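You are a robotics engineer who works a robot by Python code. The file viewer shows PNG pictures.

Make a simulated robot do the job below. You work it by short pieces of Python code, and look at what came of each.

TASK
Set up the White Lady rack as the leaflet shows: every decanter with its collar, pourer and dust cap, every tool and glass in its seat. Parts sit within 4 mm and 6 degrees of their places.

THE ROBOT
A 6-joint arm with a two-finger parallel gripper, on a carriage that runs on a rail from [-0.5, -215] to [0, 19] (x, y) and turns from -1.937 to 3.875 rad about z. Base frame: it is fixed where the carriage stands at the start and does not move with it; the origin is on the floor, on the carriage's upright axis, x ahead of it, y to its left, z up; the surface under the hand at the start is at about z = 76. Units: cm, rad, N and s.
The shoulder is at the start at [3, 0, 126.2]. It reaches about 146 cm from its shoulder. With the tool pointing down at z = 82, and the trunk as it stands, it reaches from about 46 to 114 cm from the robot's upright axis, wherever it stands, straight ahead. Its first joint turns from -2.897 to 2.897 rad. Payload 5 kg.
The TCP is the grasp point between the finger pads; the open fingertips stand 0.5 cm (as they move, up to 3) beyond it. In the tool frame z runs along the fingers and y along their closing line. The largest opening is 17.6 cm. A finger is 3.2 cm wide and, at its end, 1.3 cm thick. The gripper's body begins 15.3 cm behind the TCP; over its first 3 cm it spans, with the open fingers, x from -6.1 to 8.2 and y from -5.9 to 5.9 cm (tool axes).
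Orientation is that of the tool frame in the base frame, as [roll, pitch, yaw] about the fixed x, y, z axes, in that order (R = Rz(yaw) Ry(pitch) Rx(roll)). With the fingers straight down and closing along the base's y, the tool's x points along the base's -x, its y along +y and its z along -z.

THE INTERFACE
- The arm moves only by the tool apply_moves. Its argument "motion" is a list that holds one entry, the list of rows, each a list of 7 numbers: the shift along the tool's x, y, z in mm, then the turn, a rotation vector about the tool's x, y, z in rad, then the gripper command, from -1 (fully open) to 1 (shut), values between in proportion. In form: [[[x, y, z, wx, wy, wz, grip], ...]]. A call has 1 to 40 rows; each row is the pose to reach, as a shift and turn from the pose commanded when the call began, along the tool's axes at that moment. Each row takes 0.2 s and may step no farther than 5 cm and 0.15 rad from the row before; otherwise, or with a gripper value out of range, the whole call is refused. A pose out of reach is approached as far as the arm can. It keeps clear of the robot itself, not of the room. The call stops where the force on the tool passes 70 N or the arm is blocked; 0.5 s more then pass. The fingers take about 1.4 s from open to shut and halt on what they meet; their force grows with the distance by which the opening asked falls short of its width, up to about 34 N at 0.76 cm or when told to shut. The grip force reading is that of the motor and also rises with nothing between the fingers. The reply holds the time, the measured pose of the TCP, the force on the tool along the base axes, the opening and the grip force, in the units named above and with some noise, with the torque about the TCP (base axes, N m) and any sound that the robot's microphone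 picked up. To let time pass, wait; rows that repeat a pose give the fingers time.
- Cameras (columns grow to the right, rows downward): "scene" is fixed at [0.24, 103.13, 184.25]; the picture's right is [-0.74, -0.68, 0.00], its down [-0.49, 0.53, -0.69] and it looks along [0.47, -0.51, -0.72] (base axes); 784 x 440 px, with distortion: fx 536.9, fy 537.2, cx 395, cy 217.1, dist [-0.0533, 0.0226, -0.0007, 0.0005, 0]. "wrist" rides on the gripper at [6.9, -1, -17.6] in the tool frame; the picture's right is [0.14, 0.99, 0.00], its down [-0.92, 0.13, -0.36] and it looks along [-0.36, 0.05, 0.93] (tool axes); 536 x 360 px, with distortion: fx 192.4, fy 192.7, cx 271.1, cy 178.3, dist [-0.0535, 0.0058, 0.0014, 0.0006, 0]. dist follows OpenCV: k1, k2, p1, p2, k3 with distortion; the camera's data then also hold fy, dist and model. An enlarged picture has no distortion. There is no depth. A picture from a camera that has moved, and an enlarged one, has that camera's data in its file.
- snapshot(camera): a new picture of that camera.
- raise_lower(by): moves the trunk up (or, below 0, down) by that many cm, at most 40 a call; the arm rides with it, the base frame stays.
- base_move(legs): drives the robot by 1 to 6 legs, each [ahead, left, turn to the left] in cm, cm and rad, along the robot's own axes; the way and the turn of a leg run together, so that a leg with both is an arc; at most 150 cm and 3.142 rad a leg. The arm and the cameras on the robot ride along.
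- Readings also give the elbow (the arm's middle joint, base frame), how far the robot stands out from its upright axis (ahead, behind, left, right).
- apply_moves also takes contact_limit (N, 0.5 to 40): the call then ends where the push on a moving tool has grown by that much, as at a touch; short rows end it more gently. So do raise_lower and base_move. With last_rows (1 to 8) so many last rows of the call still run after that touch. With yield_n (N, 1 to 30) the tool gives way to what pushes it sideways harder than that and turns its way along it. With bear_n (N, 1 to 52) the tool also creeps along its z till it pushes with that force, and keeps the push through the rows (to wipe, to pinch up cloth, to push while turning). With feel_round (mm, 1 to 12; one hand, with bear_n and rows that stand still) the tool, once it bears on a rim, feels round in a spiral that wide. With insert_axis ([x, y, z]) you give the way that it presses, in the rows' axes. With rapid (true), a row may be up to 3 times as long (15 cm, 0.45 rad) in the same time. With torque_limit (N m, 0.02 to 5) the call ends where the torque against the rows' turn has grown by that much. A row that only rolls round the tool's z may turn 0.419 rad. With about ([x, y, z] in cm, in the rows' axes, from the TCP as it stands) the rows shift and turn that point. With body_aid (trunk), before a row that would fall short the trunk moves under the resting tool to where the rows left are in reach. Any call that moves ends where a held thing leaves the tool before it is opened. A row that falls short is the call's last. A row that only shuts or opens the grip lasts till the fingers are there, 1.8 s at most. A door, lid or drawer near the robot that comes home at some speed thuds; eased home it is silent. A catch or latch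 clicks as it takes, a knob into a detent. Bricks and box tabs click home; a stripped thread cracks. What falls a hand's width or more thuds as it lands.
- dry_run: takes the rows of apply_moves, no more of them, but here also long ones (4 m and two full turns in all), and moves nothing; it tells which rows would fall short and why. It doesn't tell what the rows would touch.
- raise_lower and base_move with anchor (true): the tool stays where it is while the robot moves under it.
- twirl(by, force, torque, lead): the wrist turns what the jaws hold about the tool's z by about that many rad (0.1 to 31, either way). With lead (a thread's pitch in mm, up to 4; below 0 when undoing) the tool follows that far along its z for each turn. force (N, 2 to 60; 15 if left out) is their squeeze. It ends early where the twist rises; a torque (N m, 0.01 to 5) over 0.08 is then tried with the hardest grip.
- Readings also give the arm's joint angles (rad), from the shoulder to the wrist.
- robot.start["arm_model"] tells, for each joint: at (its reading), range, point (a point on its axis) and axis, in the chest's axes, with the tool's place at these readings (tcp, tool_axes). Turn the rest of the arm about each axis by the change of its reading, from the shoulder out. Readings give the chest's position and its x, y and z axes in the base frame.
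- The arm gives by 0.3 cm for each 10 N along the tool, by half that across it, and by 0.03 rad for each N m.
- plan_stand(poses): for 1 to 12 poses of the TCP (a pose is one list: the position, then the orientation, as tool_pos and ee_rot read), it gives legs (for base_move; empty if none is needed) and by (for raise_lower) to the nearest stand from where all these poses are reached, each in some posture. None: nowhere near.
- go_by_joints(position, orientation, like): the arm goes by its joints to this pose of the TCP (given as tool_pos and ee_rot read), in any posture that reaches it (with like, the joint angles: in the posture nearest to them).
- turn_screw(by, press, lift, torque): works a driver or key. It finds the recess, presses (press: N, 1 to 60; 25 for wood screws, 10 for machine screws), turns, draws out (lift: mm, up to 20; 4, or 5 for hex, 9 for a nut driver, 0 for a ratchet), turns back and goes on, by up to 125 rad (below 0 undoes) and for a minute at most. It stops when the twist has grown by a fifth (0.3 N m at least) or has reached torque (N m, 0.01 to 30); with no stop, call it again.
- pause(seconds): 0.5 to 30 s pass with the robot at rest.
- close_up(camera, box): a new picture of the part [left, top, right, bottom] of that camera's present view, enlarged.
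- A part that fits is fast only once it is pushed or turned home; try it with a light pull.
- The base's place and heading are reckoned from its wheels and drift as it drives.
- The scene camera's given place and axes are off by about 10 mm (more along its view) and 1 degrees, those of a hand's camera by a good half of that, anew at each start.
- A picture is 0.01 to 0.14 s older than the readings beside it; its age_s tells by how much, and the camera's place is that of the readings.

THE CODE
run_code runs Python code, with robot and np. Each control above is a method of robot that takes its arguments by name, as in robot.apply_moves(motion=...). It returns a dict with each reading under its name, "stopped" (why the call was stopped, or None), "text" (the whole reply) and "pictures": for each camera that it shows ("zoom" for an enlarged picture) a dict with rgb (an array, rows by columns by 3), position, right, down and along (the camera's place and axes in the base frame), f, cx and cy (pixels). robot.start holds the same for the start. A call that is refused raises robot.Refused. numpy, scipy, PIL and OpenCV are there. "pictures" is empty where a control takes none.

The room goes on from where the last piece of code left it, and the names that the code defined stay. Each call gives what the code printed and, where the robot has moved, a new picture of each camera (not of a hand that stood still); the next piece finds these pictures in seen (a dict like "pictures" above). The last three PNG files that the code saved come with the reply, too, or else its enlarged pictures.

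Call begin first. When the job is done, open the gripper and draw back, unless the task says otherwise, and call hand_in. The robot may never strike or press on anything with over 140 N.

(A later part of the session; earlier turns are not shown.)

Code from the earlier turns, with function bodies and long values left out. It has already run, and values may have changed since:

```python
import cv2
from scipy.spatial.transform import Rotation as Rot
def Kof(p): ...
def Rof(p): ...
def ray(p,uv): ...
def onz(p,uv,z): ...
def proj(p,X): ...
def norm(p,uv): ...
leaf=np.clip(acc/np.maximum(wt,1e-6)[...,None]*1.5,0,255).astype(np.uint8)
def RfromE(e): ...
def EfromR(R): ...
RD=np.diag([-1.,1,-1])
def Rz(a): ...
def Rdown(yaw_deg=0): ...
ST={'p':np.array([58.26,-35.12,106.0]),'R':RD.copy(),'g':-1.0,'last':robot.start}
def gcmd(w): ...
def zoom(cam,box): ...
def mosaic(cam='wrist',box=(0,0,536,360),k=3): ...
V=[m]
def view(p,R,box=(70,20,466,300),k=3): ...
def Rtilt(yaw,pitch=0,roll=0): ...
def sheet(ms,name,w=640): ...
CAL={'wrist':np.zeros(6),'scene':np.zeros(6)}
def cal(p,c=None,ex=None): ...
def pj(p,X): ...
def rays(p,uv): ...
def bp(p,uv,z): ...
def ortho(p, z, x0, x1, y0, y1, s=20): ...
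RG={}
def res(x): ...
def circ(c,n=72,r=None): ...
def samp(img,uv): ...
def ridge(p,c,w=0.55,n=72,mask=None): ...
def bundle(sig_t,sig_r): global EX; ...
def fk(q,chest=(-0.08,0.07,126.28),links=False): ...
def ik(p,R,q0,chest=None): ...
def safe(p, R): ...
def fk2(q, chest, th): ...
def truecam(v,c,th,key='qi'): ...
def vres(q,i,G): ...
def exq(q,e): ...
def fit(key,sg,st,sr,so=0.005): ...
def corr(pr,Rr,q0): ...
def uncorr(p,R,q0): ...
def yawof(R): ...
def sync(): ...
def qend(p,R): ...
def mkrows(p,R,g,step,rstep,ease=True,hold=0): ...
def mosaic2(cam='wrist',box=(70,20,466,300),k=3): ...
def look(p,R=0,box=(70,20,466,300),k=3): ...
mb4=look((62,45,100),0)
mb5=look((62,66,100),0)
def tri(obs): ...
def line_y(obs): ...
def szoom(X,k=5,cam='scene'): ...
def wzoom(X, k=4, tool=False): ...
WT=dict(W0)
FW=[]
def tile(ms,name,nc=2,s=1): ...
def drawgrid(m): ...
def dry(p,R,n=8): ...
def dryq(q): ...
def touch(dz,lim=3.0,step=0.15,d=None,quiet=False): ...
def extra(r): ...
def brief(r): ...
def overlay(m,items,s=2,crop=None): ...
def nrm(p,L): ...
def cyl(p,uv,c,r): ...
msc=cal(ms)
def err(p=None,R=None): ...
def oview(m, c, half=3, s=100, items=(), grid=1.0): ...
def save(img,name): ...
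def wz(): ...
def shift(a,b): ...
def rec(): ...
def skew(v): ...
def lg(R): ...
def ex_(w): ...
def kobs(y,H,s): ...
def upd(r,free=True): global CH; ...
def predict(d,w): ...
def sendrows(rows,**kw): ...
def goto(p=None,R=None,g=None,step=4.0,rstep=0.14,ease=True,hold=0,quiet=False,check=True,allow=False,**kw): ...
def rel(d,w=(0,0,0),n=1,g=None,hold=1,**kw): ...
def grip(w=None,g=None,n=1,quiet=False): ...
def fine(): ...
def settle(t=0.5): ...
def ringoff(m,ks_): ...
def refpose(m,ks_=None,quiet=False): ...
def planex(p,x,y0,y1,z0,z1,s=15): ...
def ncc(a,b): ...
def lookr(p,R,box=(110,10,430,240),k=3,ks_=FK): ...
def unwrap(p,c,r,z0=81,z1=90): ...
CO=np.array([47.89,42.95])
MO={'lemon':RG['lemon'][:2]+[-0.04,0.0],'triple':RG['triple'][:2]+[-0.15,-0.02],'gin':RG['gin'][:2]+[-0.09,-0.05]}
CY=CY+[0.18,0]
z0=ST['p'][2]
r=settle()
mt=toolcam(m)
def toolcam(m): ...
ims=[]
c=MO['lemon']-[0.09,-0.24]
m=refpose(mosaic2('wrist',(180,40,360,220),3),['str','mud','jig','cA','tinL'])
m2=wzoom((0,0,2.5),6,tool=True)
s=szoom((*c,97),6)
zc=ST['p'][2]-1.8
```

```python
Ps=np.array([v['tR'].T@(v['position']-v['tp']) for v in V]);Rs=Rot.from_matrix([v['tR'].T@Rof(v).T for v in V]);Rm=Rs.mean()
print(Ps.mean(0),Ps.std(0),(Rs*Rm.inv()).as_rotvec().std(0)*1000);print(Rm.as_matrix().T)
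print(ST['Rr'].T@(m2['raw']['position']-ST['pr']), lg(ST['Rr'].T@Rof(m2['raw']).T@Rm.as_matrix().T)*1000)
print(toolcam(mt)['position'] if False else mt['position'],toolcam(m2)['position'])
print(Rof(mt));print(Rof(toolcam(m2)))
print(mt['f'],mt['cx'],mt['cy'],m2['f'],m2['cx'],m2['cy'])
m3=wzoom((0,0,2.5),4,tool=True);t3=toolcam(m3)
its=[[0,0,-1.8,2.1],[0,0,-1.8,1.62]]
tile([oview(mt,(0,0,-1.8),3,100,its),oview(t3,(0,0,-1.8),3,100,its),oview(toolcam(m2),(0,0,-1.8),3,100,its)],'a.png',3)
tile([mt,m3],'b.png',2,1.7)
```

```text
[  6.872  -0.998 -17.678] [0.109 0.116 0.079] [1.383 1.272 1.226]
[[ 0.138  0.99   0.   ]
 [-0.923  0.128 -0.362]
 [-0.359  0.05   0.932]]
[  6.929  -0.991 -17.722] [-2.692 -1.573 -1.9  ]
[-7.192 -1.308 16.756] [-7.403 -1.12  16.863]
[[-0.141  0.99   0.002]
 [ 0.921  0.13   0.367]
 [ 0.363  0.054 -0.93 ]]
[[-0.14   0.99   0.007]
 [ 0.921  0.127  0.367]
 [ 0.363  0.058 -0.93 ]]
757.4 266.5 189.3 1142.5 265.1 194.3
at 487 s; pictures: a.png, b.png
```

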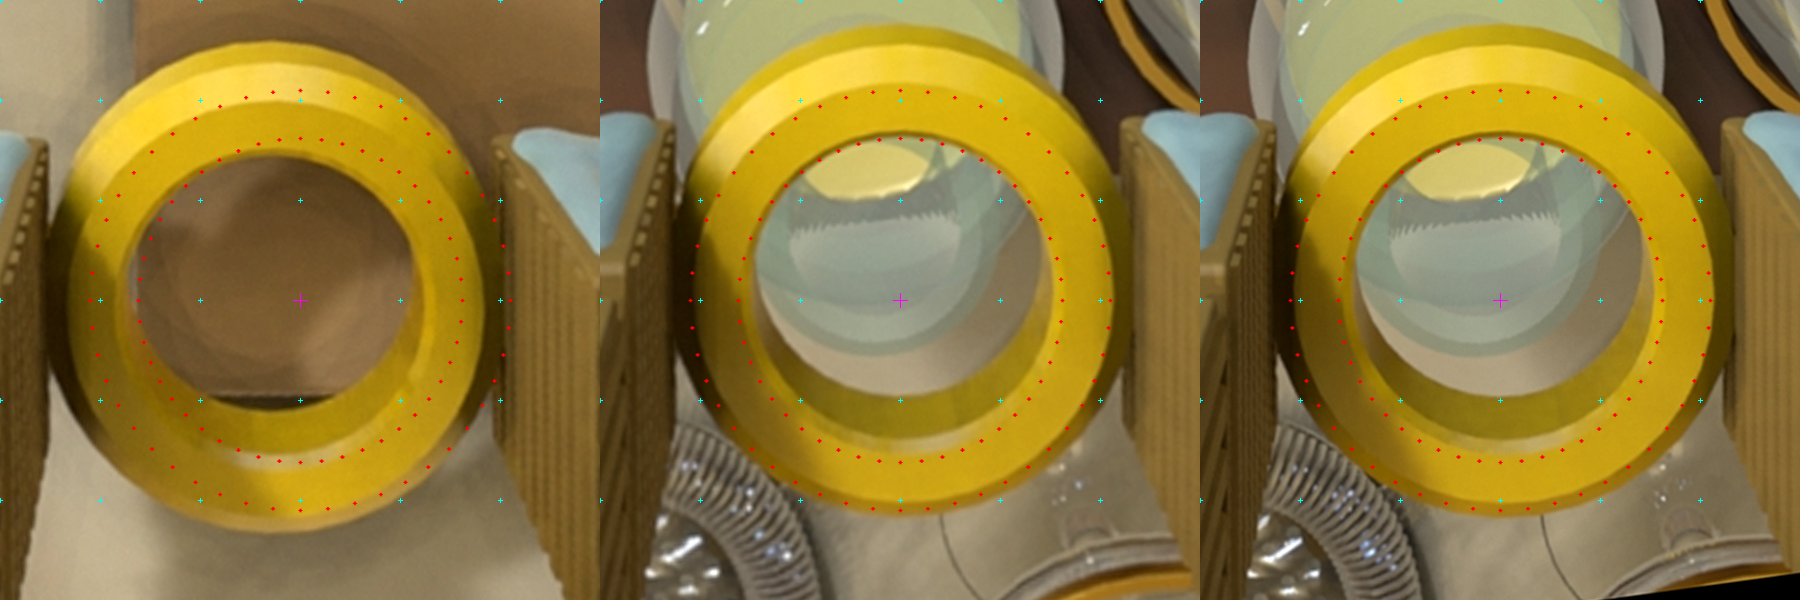

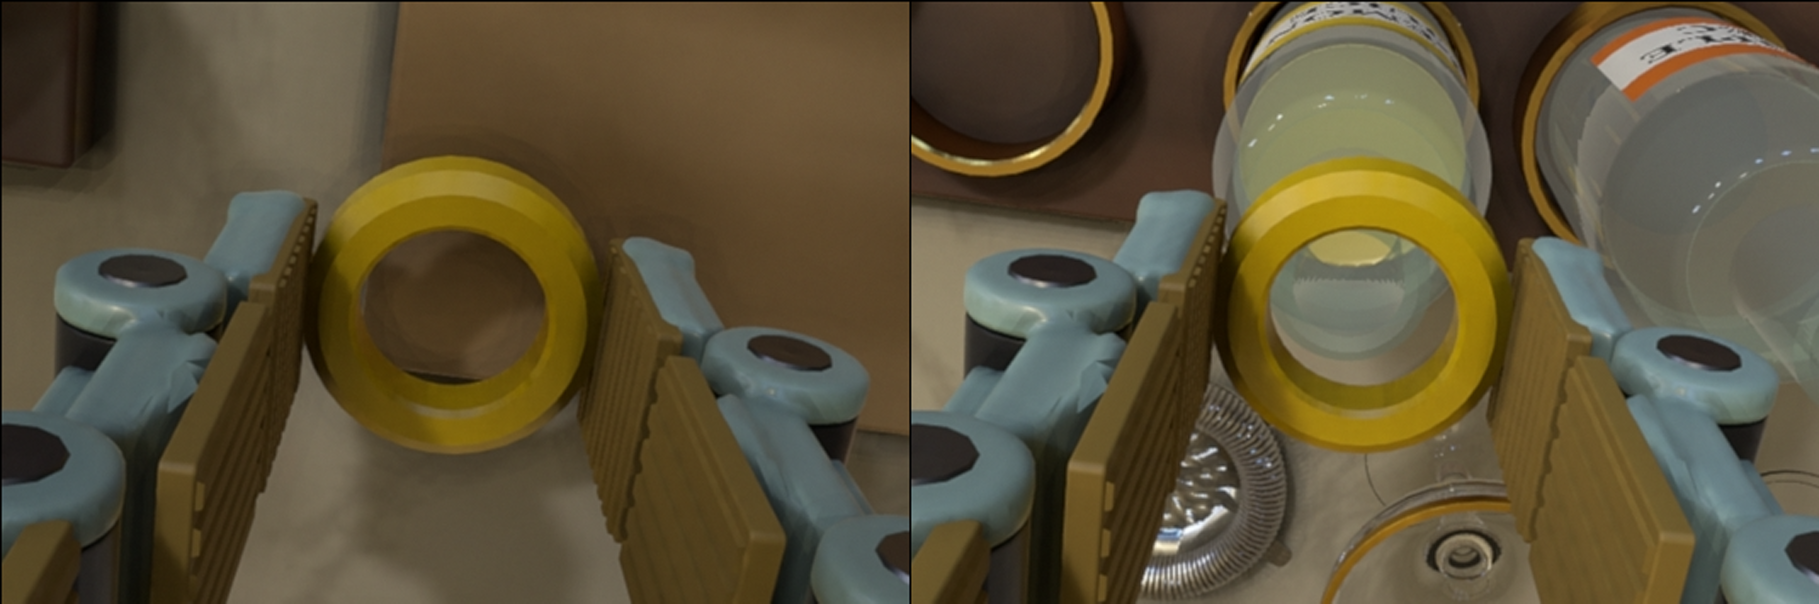

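```python
HEp=Ps.mean(0)+Rm.as_matrix()@CAL['wrist'][:3];HER=Rm.as_matrix()@ex_(CAL['wrist'][3:]);print(HEp)
def fixcam(m,p=None,R=None):
    m=dict(m);p=m['tp'] if p is None else p;R=m['tR'] if R is None else R
    m['position']=p+R@HEp;m['right'],m['down'],m['along']=(R@HER).T;return m
def mosaic2(cam='wrist',box=(70,20,466,300),k=3):
    m=mosaic(cam,box,k)
    return fixcam(m) if cam=='wrist' else m
def toolcam(m): return fixcam(m,np.zeros(3),RD)
WT['position']=HEp;WT['right'],WT['down'],WT['along']=HER.T
f=FW[4];w=f['w']/2
i1=oview(toolcam(f),(0,0,-2.97),3,100,[[[x,sg*w,-2.97] for x in np.arange(-1.6,1.61,0.2) for sg in (-1,1)]])
t=toolcam(m2)
i2=oview(t,(0,0,-1.8),3,100,[[0,0,-1.8,2.1],[0,0,-1.8,1.62]])
zn=97-ST['p'][2];cn=MO['lemon']-ST['p'][:2];print(cn,zn)
i3=oview(t,(0,0,zn),3,100,[[*cn,zn,1.4],[*cn,zn,0.97]])
tile([i1,i2,i3],'a.png',3)
```

```text
[  7.347  -1.128 -16.82 ]
[ 0.067 -0.244] -3.688548643416297
at 487 s; pictures: a.png
```

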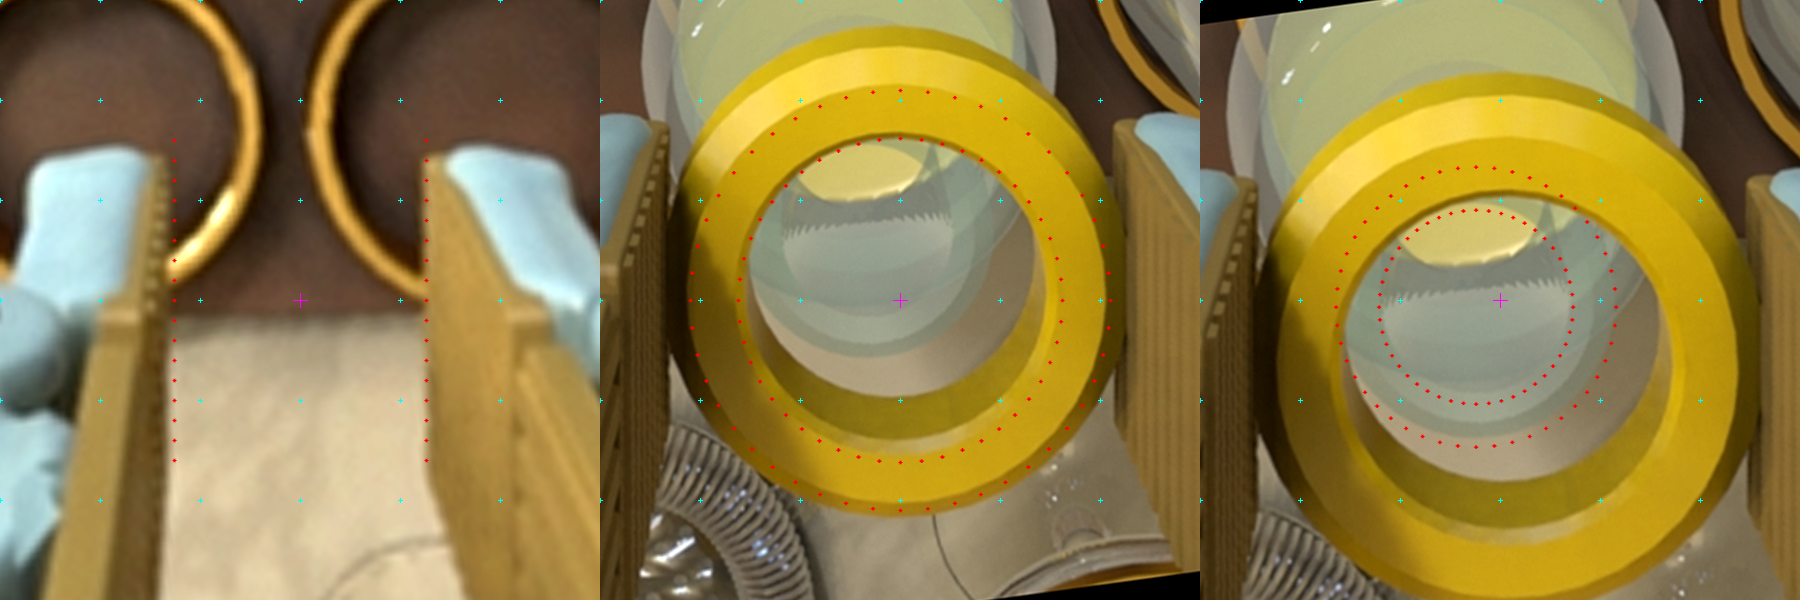

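```python
rel([0.07,-0.245,-0.45],hold=2);settle()
def colcheck(key,cz=-1.6,name='a.png'):
    m2=wzoom((0,0,2.5),6,tool=True);t=toolcam(m2);s=szoom((*MO[key],97),6)
    zn=97-ST['p'][2];cn=MO[key]-ST['p'][:2];print('neck pred',cn,zn)
    i2=oview(t,(0,0,cz),3,100,[[0,0,cz,2.08],[0,0,cz,1.6]])
    i3=oview(t,(0,0,zn),3,100,[[0,0,zn,1.4],[0,0,zn,0.97]])
    zc=ST['p'][2]+cz;u=(pj(s,np.array([*MO[key],97.]))*3).astype(int)
    i4=overlay(s,[[*MO[key],97,1.4],[*MO[key],94,1.4],([*MO[key],zc-0.3,2.4],(0,255,0))],3)[u[1]-300:u[1]+300,u[0]-300:u[0]+300]
    tile([i2,i3,i4],name,3)
colcheck('lemon')
```

```text
neck pred [ 0.02  -0.016] -3.2539253747248864
at 488 s; pictures: scene, wrist, a.png
```

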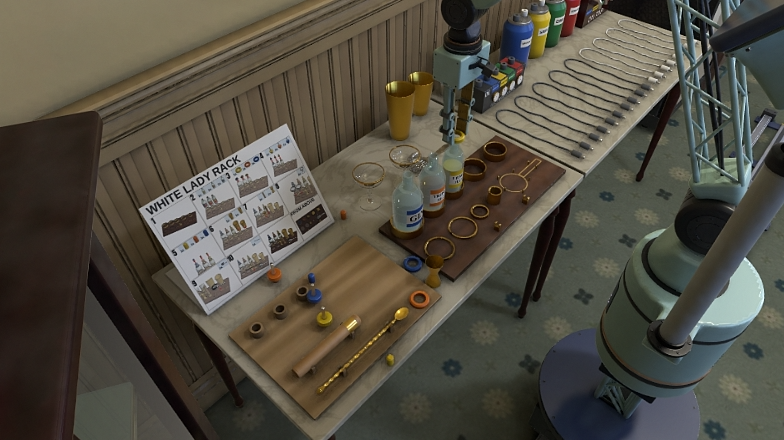

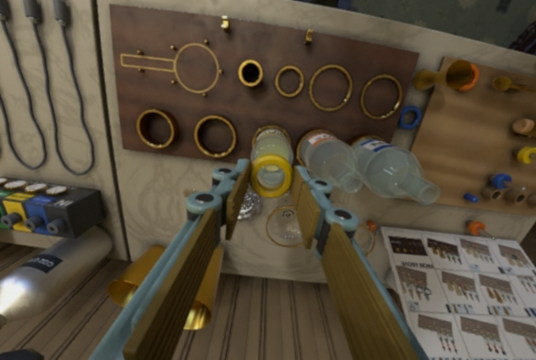

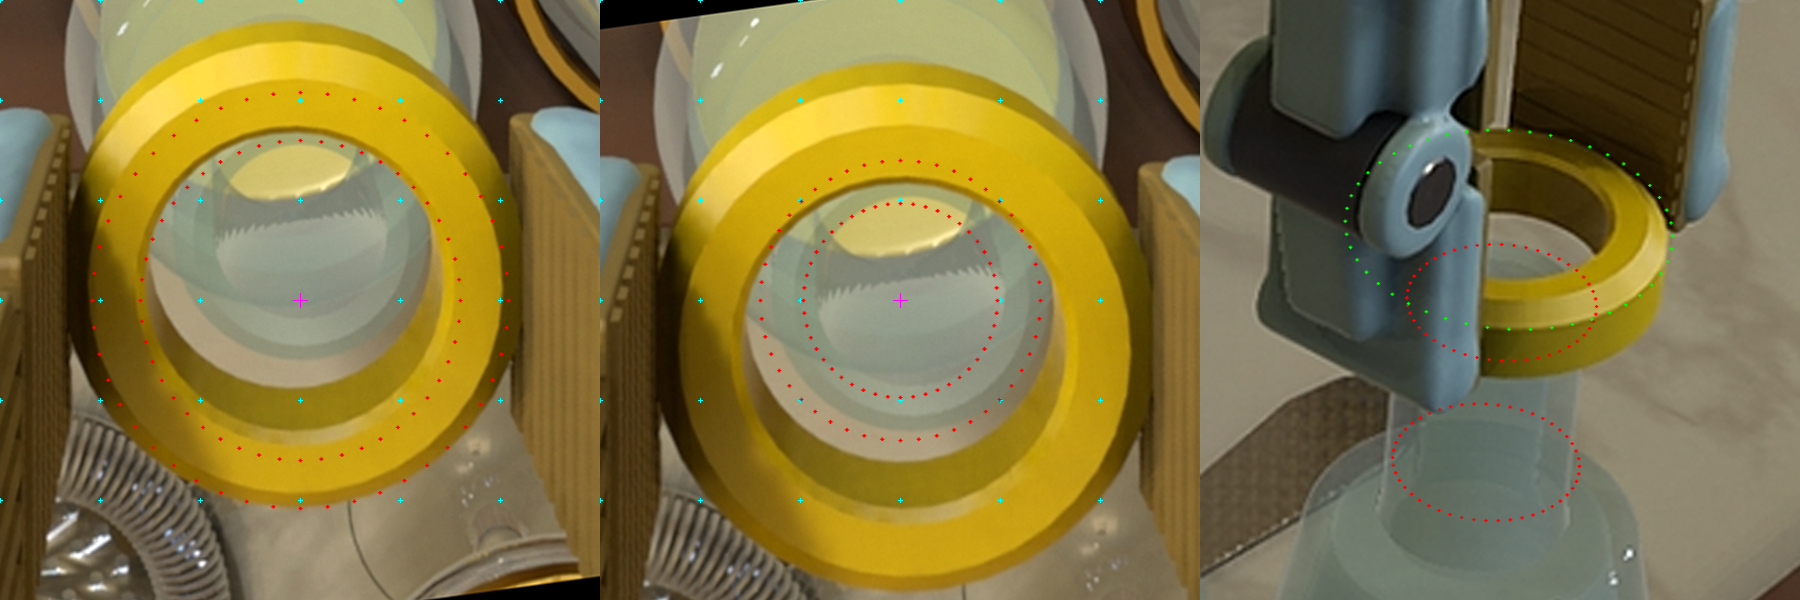

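```python
rel([0.05,0.07,0],hold=1)
r=touch(1.5,lim=2.0,step=0.1)
if not r['stopped']: r=touch(3.3,lim=2.5,step=0.12)
print(brief(settle()))
s=szoom((*MO['lemon'],95),6);m=wzoom((0,0,2.5),4,tool=True);tile([m,s],'a.png',2,1.25)
```

```text
t=491.7 p=[65.88  7.73 98.76] yaw=-0.0 zax=[-0.001  0.    -1.   ] F=[0.1 0.5 0.4] T=[-0.04  0.03 -0.01] w=4.73 gf=13.0
t=497.3 p=[65.92  7.82 96.12] yaw=-0.0 zax=[-0.002  0.    -1.   ] F=[ 1.4 -0.7  0.8] T=[ 0.03 -0.02  0.  ] w=4.67 gf=13.0 STOP:stopped in row 26: the force on the tool changed by as much as was asked; t
t=497.8 p=[65.92  7.82 96.12] yaw=-0.0 zax=[-0.002  0.    -1.   ] F=[-0.15  0.16 -0.28] T=[0.01 0.   0.05] w=4.67 gf=12.8
at 498 s; pictures: scene, wrist, a.png
```

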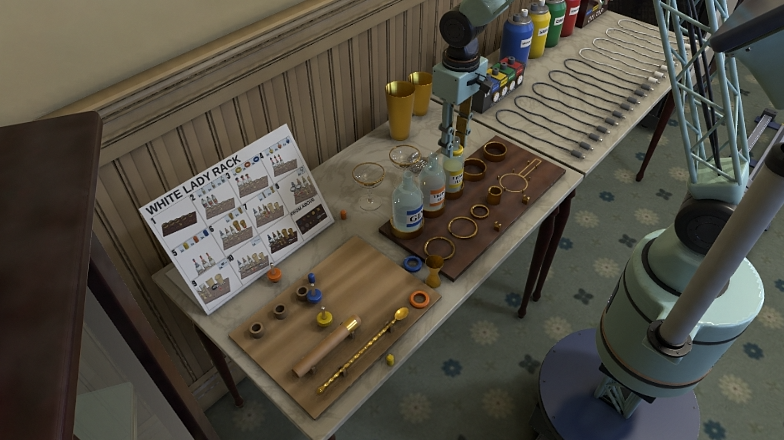

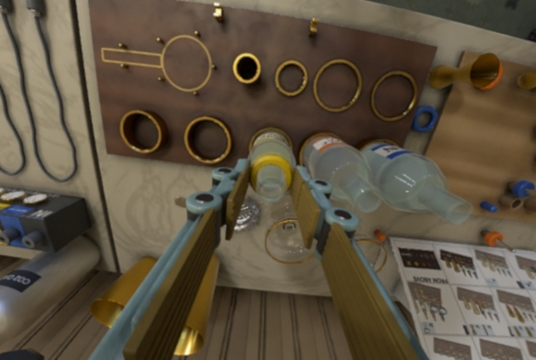

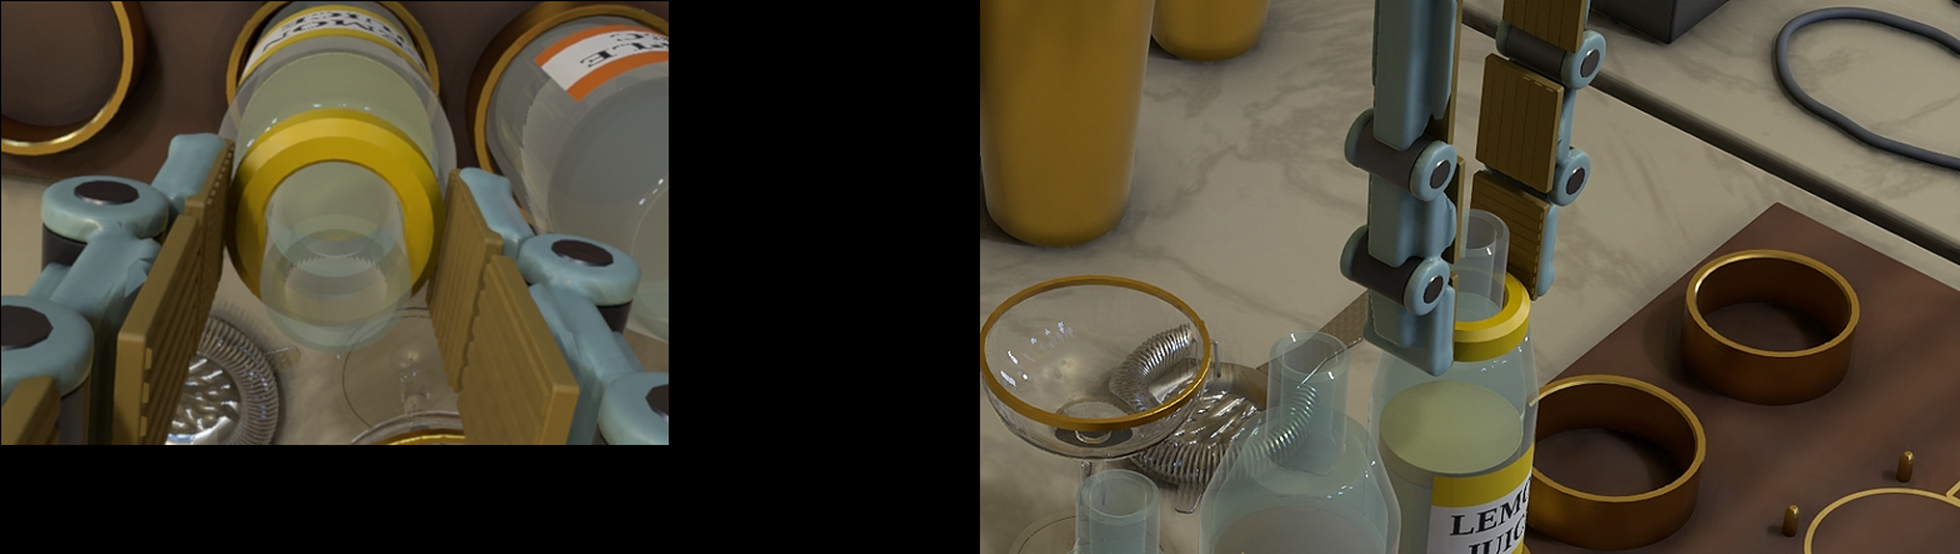

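```python
grip(5.2,quiet=True);grip(6.2,quiet=True)
goto((*MO['lemon'],104),0,step=1.5,quiet=True)
s1=szoom((*MO['lemon'],95),6)
goto((64,36,104),0,quiet=True);goto((54,38,97),0,quiet=True)
J=np.array([49.5,35.6])
j1=look((55,38,92),0,(180,40,360,160),3)
goto((*J,90),0,g=gcmd(6.5),quiet=True);fine();settle()
m=wzoom((*J,82),4);s=szoom((*J,81),6)
i1=oview(m,(*J,84.4),3,100,[[*J,84.4,2.2]]);i2=oview(j1,(*J,84.4),3,100,[[*J,84.4,2.2]])
tile([i1,i2,overlay(msc,[[*J,84.4,2.2],[*J,76.6,2.0]],5)[3700:4450,4350:4950]],'a.png',3)
tile([s1,cv2.resize(leaf[535:625,1340:1470],None,fx=5,fy=5,interpolation=cv2.INTER_CUBIC)],'b.png')
```

```text
t=506.6 p=[54.96 37.98 92.05] yaw=-0.1 zax=[ 0.001 -0.001 -1.   ] F=[ 0.33  0.09 -0.19] T=[-0.04 -0.01  0.03] w=6.18 gf=0.2
fine e [-0.031  0.007  0.011] w [0.583 1.138 2.026] sd [0.036 0.037 0.047]
at 509 s; pictures: scene, wrist, a.png, b.png
```

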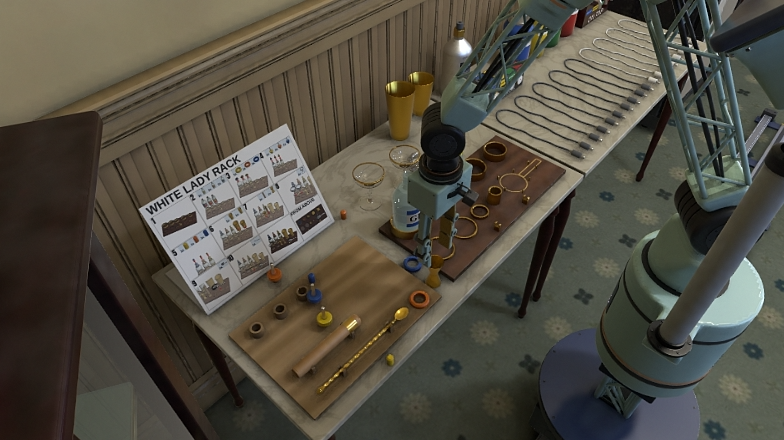

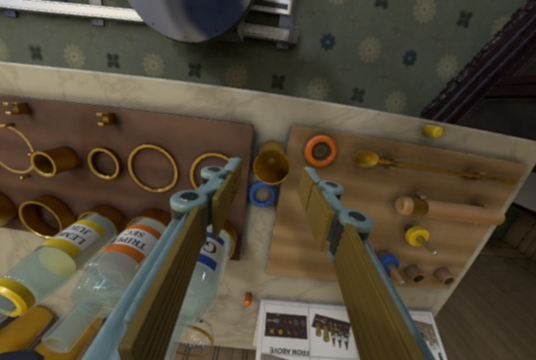

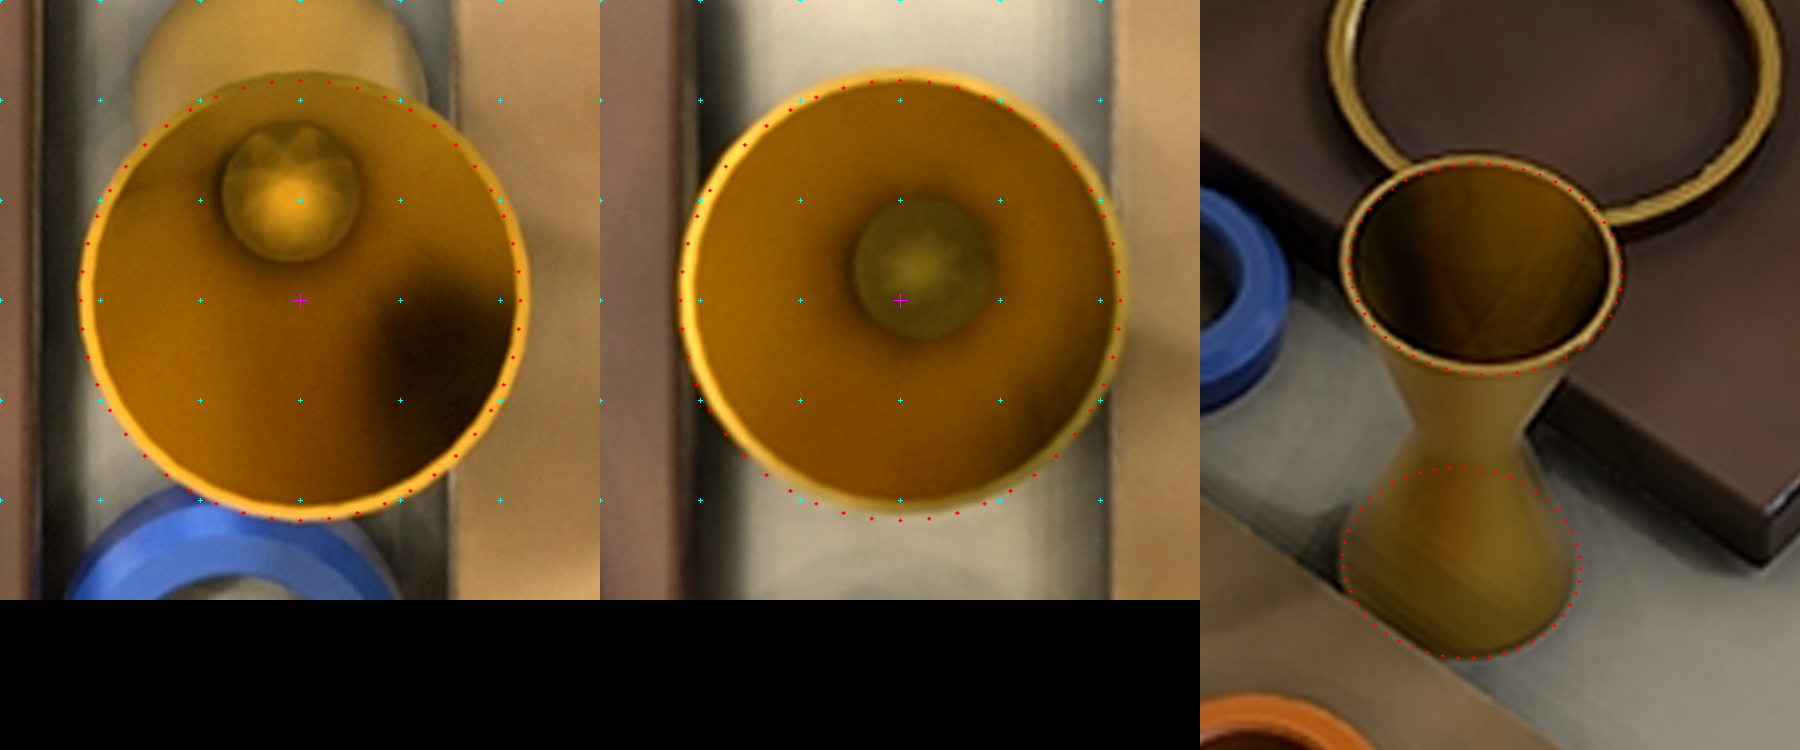

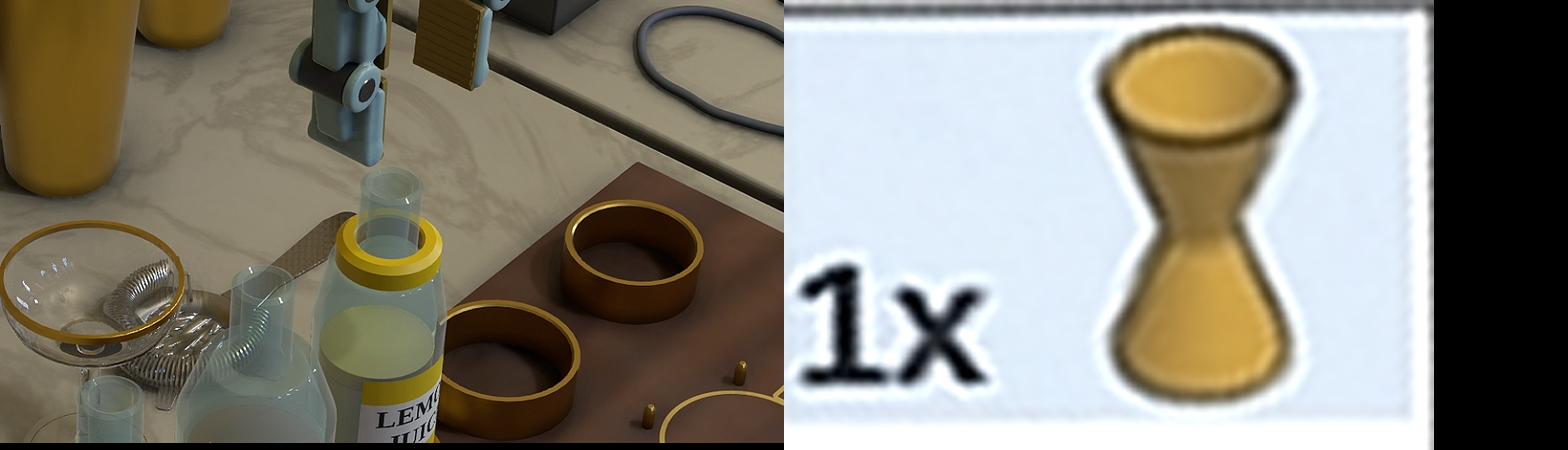

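```python
J=np.array([49.45,35.68])
r=goto((*J,85.3),step=1.0,contact_limit=3);assert not r['stopped'];fine()
grip(4.9,quiet=True);grip(4.05);r=settle();print(brief(r));assert 4.2<r['grip_width']<4.6
zj=ST['p'][2]
goto((*J,90),step=1.2,quiet=True);print(brief(settle()))
s=szoom((*J,85),6)
goto((56,45,90),step=2,quiet=True);goto((63,46,90),step=2,quiet=True);goto((63,46,86.9),step=1,quiet=True);settle()
r=touch(1.3,lim=2.0,step=0.08);print(brief(settle()),'dz',ST['p'][2]-zj)
s2=szoom((63,46,82),6);tile([s,s2],'a.png')
```

```text
t=511.7 p=[49.44 35.73 85.34] yaw=-0.1 zax=[ 0.002  0.    -1.   ] F=[ 0.  -0.1 -0.4] T=[ 0.03 -0.03  0.01] w=6.46 gf=0.0
fine e [ 0.008 -0.039 -0.028] w [0.369 1.476 1.637] sd [0.036 0.036 0.049]
t=514.1 p=[49.44 35.71 85.33] yaw=0.1 zax=[ 0.002 -0.    -1.   ] F=[ 0.34 -0.23  0.1 ] T=[-0.02  0.   -0.02] w=4.29 gf=5.7
t=514.6 p=[49.44 35.72 85.33] yaw=0.1 zax=[ 0.002 -0.    -1.   ] F=[-0.42 -0.23 -0.4 ] T=[-0.01  0.02  0.05] w=4.29 gf=5.4
t=516.7 p=[49.47 35.68 90.02] yaw=0.1 zax=[ 0.    -0.001 -1.   ] F=[-0.24  0.44 -0.66] T=[0.05 0.02 0.02] w=4.29 gf=5.6
t=524.4 p=[63.03 46.01 86.46] yaw=0.2 zax=[ 0.001 -0.001 -1.   ] F=[-0.1  0.6  0.8] T=[-0.04  0.01  0.03] w=4.29 gf=5.8 STOP:stopped in row 8: the force on the tool changed by as much as was asked; th
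t=524.9 p=[63.03 46.01 86.46] yaw=0.2 zax=[ 0.002 -0.001 -1.   ] F=[0.31 0.31 0.46] T=[-0.04  0.05 -0.01] w=4.29 gf=5.7 dz 1.1339608691360752
at 525 s; pictures: scene, wrist, a.png
```

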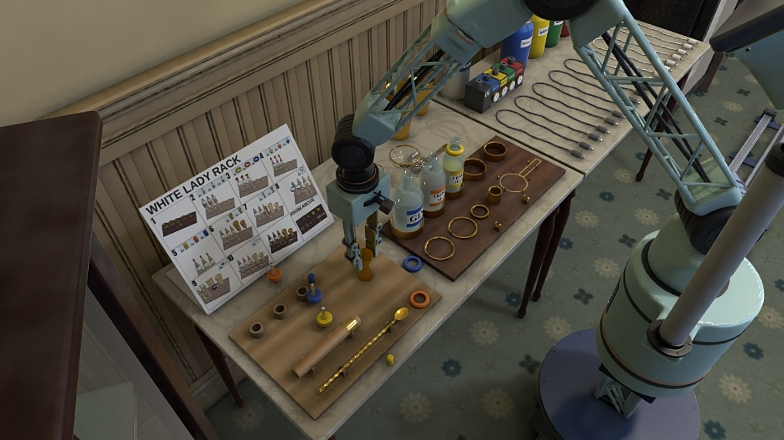

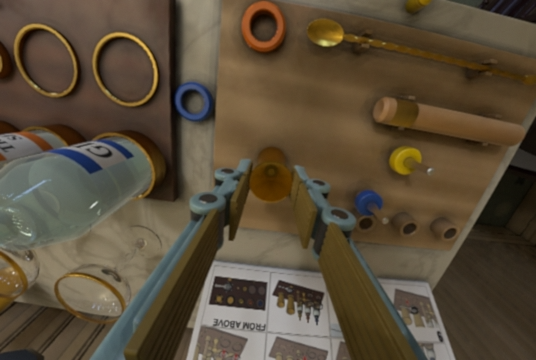

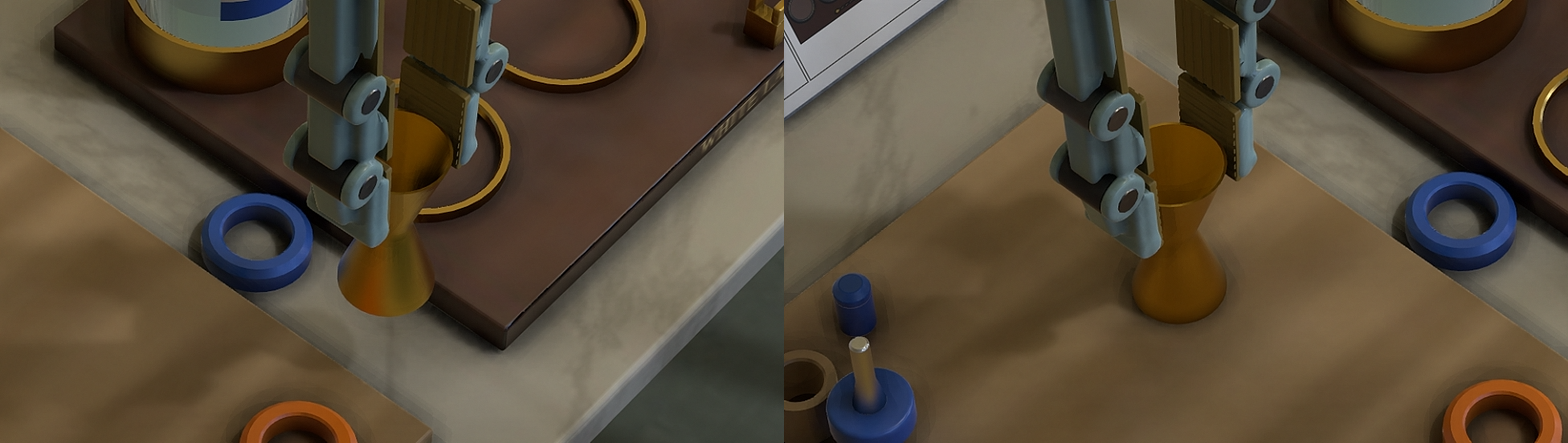

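```python
grip(4.8,quiet=True);grip(6.4,quiet=True)
goto((63,46,93),step=1.5,quiet=True);J=np.array([63.,46.])
goto((*CO,92),0,quiet=True);goto((*CO,83.2),0,step=3,quiet=True);fine();settle()
def colview(c,zt):
    m=wzoom((*c,zt),5)
    tile([m,oview(m,(*c,zt),3,100,[[*c,zt,2.08],[*c,zt,1.6]])],'a.png')
colview(CO,78.9)
```

```text
fine e [-0.007  0.04   0.015] w [ 1.086  0.088 -1.958] sd [0.037 0.037 0.046]
at 533 s; pictures: scene, wrist, a.png
```

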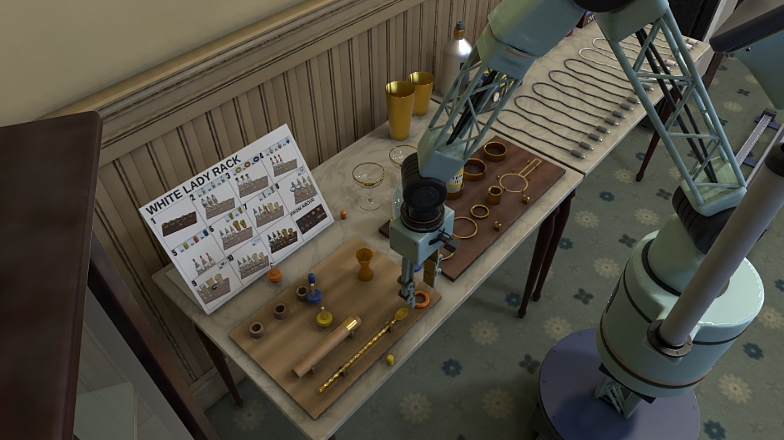

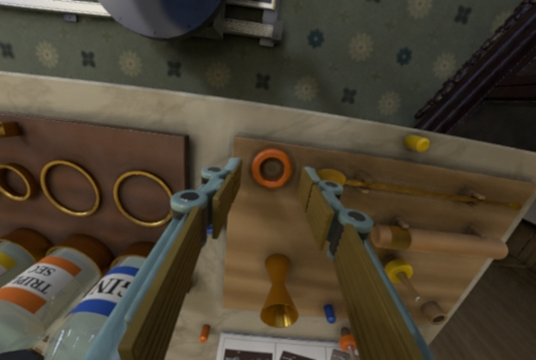

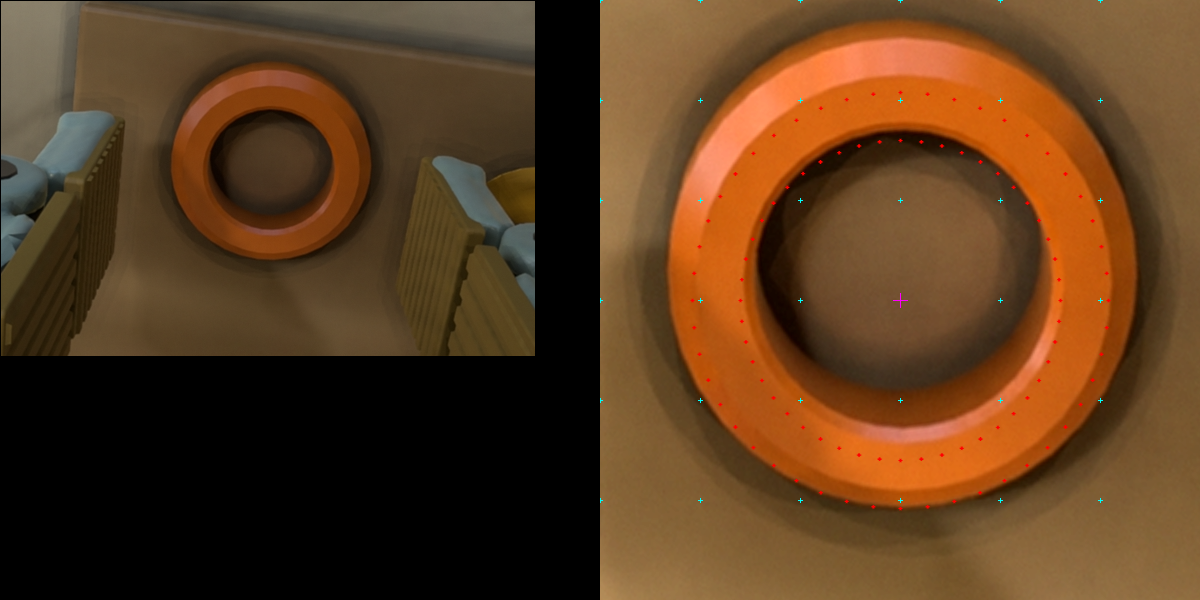

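```python
print('spoon tip',tri([(mb4,(732,178)),(mb5,(361,110))]))
CO=CO+[-0.18,0.03]
goto((*CO,87),0,quiet=True);goto((*CO,87),-90,quiet=True);goto((*CO,83.2),-90,g=gcmd(5.8),quiet=True);fine();settle()
colview(CO,78.9)
```

```text
spoon tip (array([47.813, 47.555, 79.281]), [[0.8, -4.3], [0.4, 4.6]])
fine e [ 0.012 -0.013  0.006] w [-0.639 -1.606 -2.011] sd [0.034 0.034 0.047]
at 540 s; pictures: scene, wrist, a.png
```

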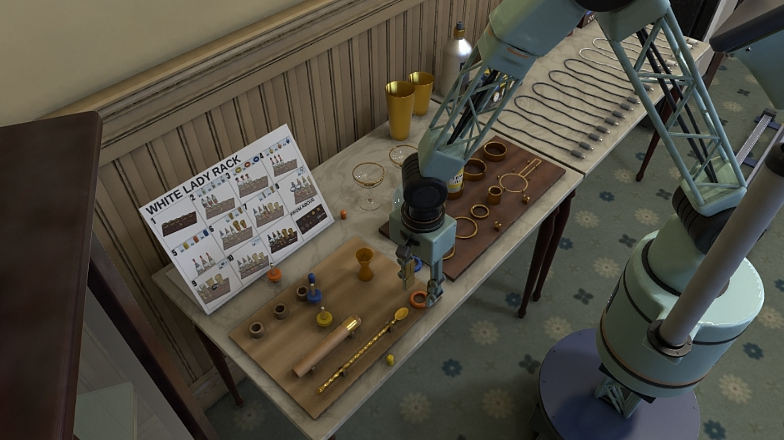

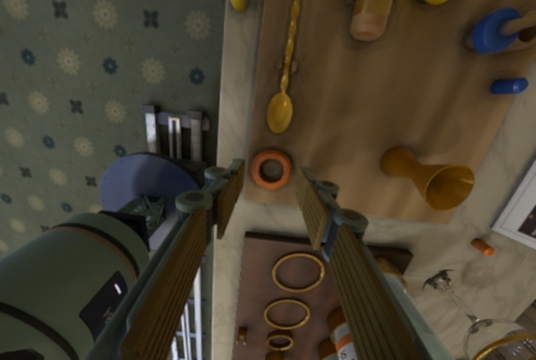

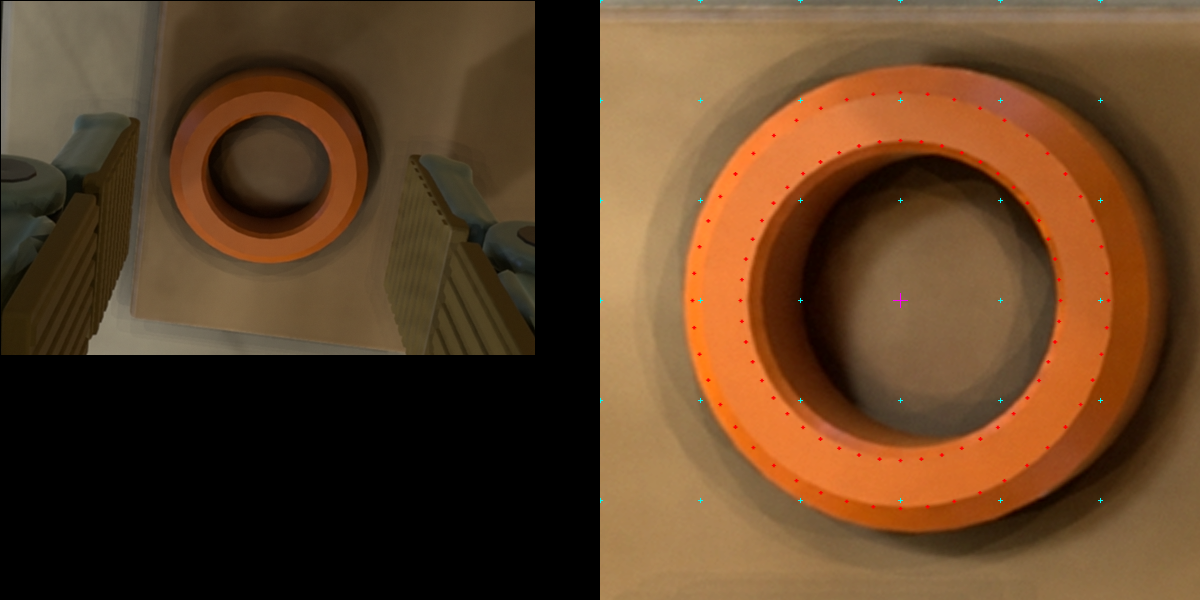

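```python
def pick_collar(c,yaw,zt):
    goto((*c,zt+0.7),yaw,step=1,quiet=True);settle()
    r=touch(1.3,lim=2.5,step=0.1);assert r['stopped'];z0=ST['p'][2]
    goto((*c,z0+0.12),hold=1,quiet=True);settle()
    grip(5.1,quiet=True);grip(4.3,quiet=True);r=settle();print(brief(r));assert 4.55<r['grip_width']<4.9
    goto((*c,z0+4),step=1,quiet=True)
CO=CO+[0.02,0.06]
pick_collar(CO,-90,80.45)
goto((54,42,93),-90,quiet=True);goto((64,38,104),0,quiet=True)
c=MO['triple']+[0.06,0.06]
goto((*c,104),0,quiet=True);goto((*c,100.4),0,step=1.5,quiet=True);fine();settle()
colcheck('triple')
```

```text
t=543.8 p=[47.71 43.04 80.39] yaw=-90.0 zax=[-0.002  0.    -1.   ] F=[-0.7  0.6  1.1] T=[ 0.   -0.07 -0.01] w=5.84 gf=0.0 STOP:stopped in row 10: the force on the tool changed by as much as was asked; t
t=547.1 p=[47.75 43.15 80.57] yaw=-89.9 zax=[ 0.003  0.005 -1.   ] F=[ 0.2   0.03 -0.27] T=[ 0.01  0.   -0.05] w=4.80 gf=19.6
fine e [-0.     0.028 -0.038] w [ 0.449  0.884 -2.697] sd [0.042 0.041 0.052]
neck pred [-0.06  -0.032] -3.438146268163493
at 559 s; pictures: scene, wrist, a.png
```

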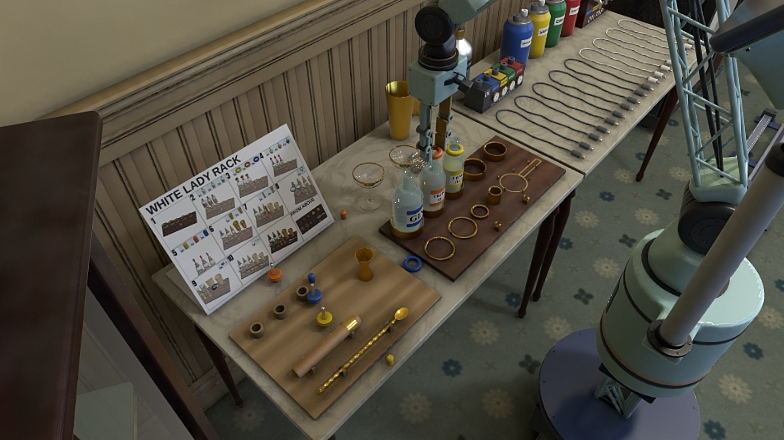

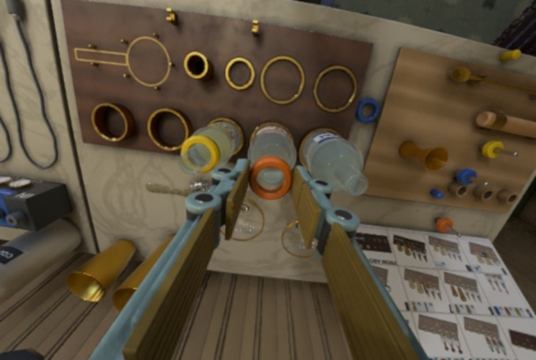

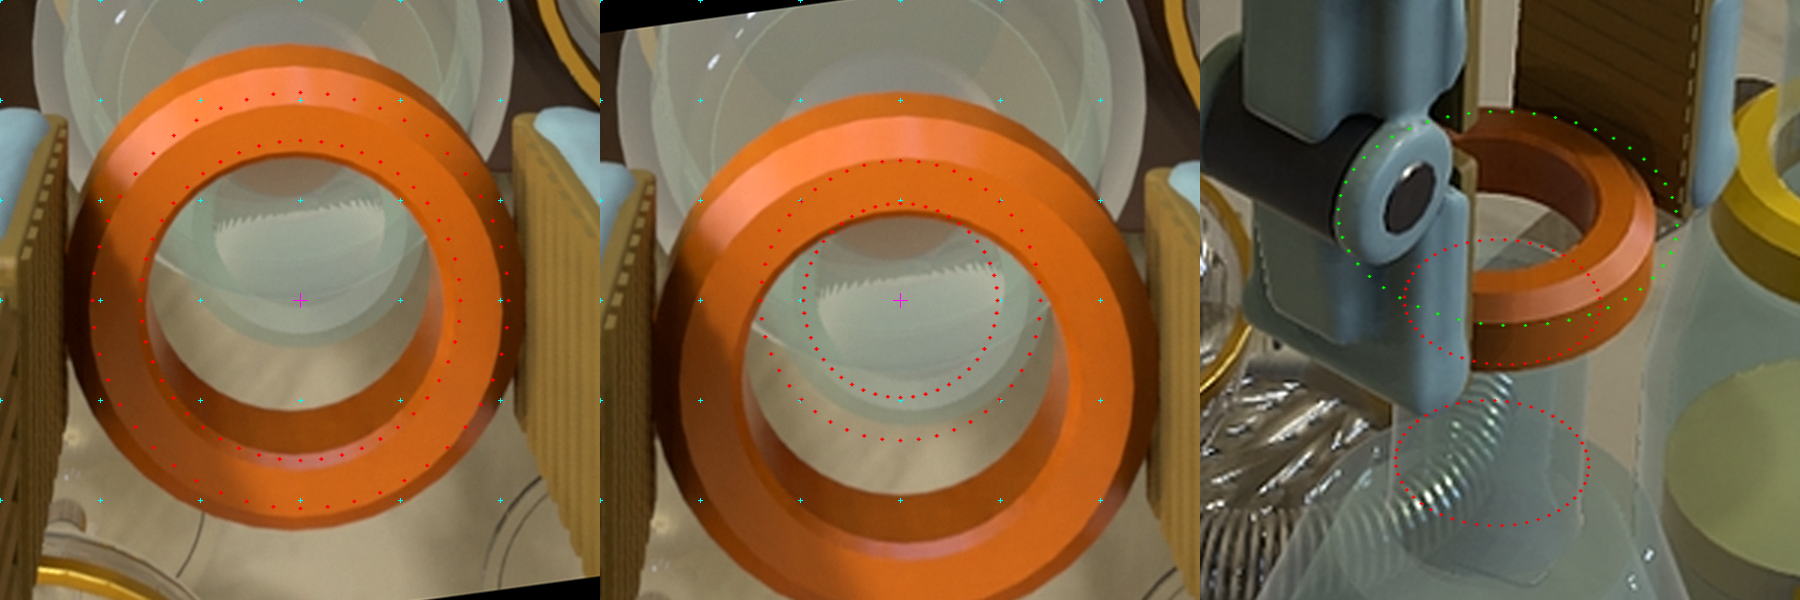

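```python
rel([-0.28,0.07,-0.2],hold=2);settle()
colcheck('triple')
```

```text
neck pred [ 0.201 -0.085] -3.216795220844446
at 560 s; pictures: scene, wrist, a.png
```

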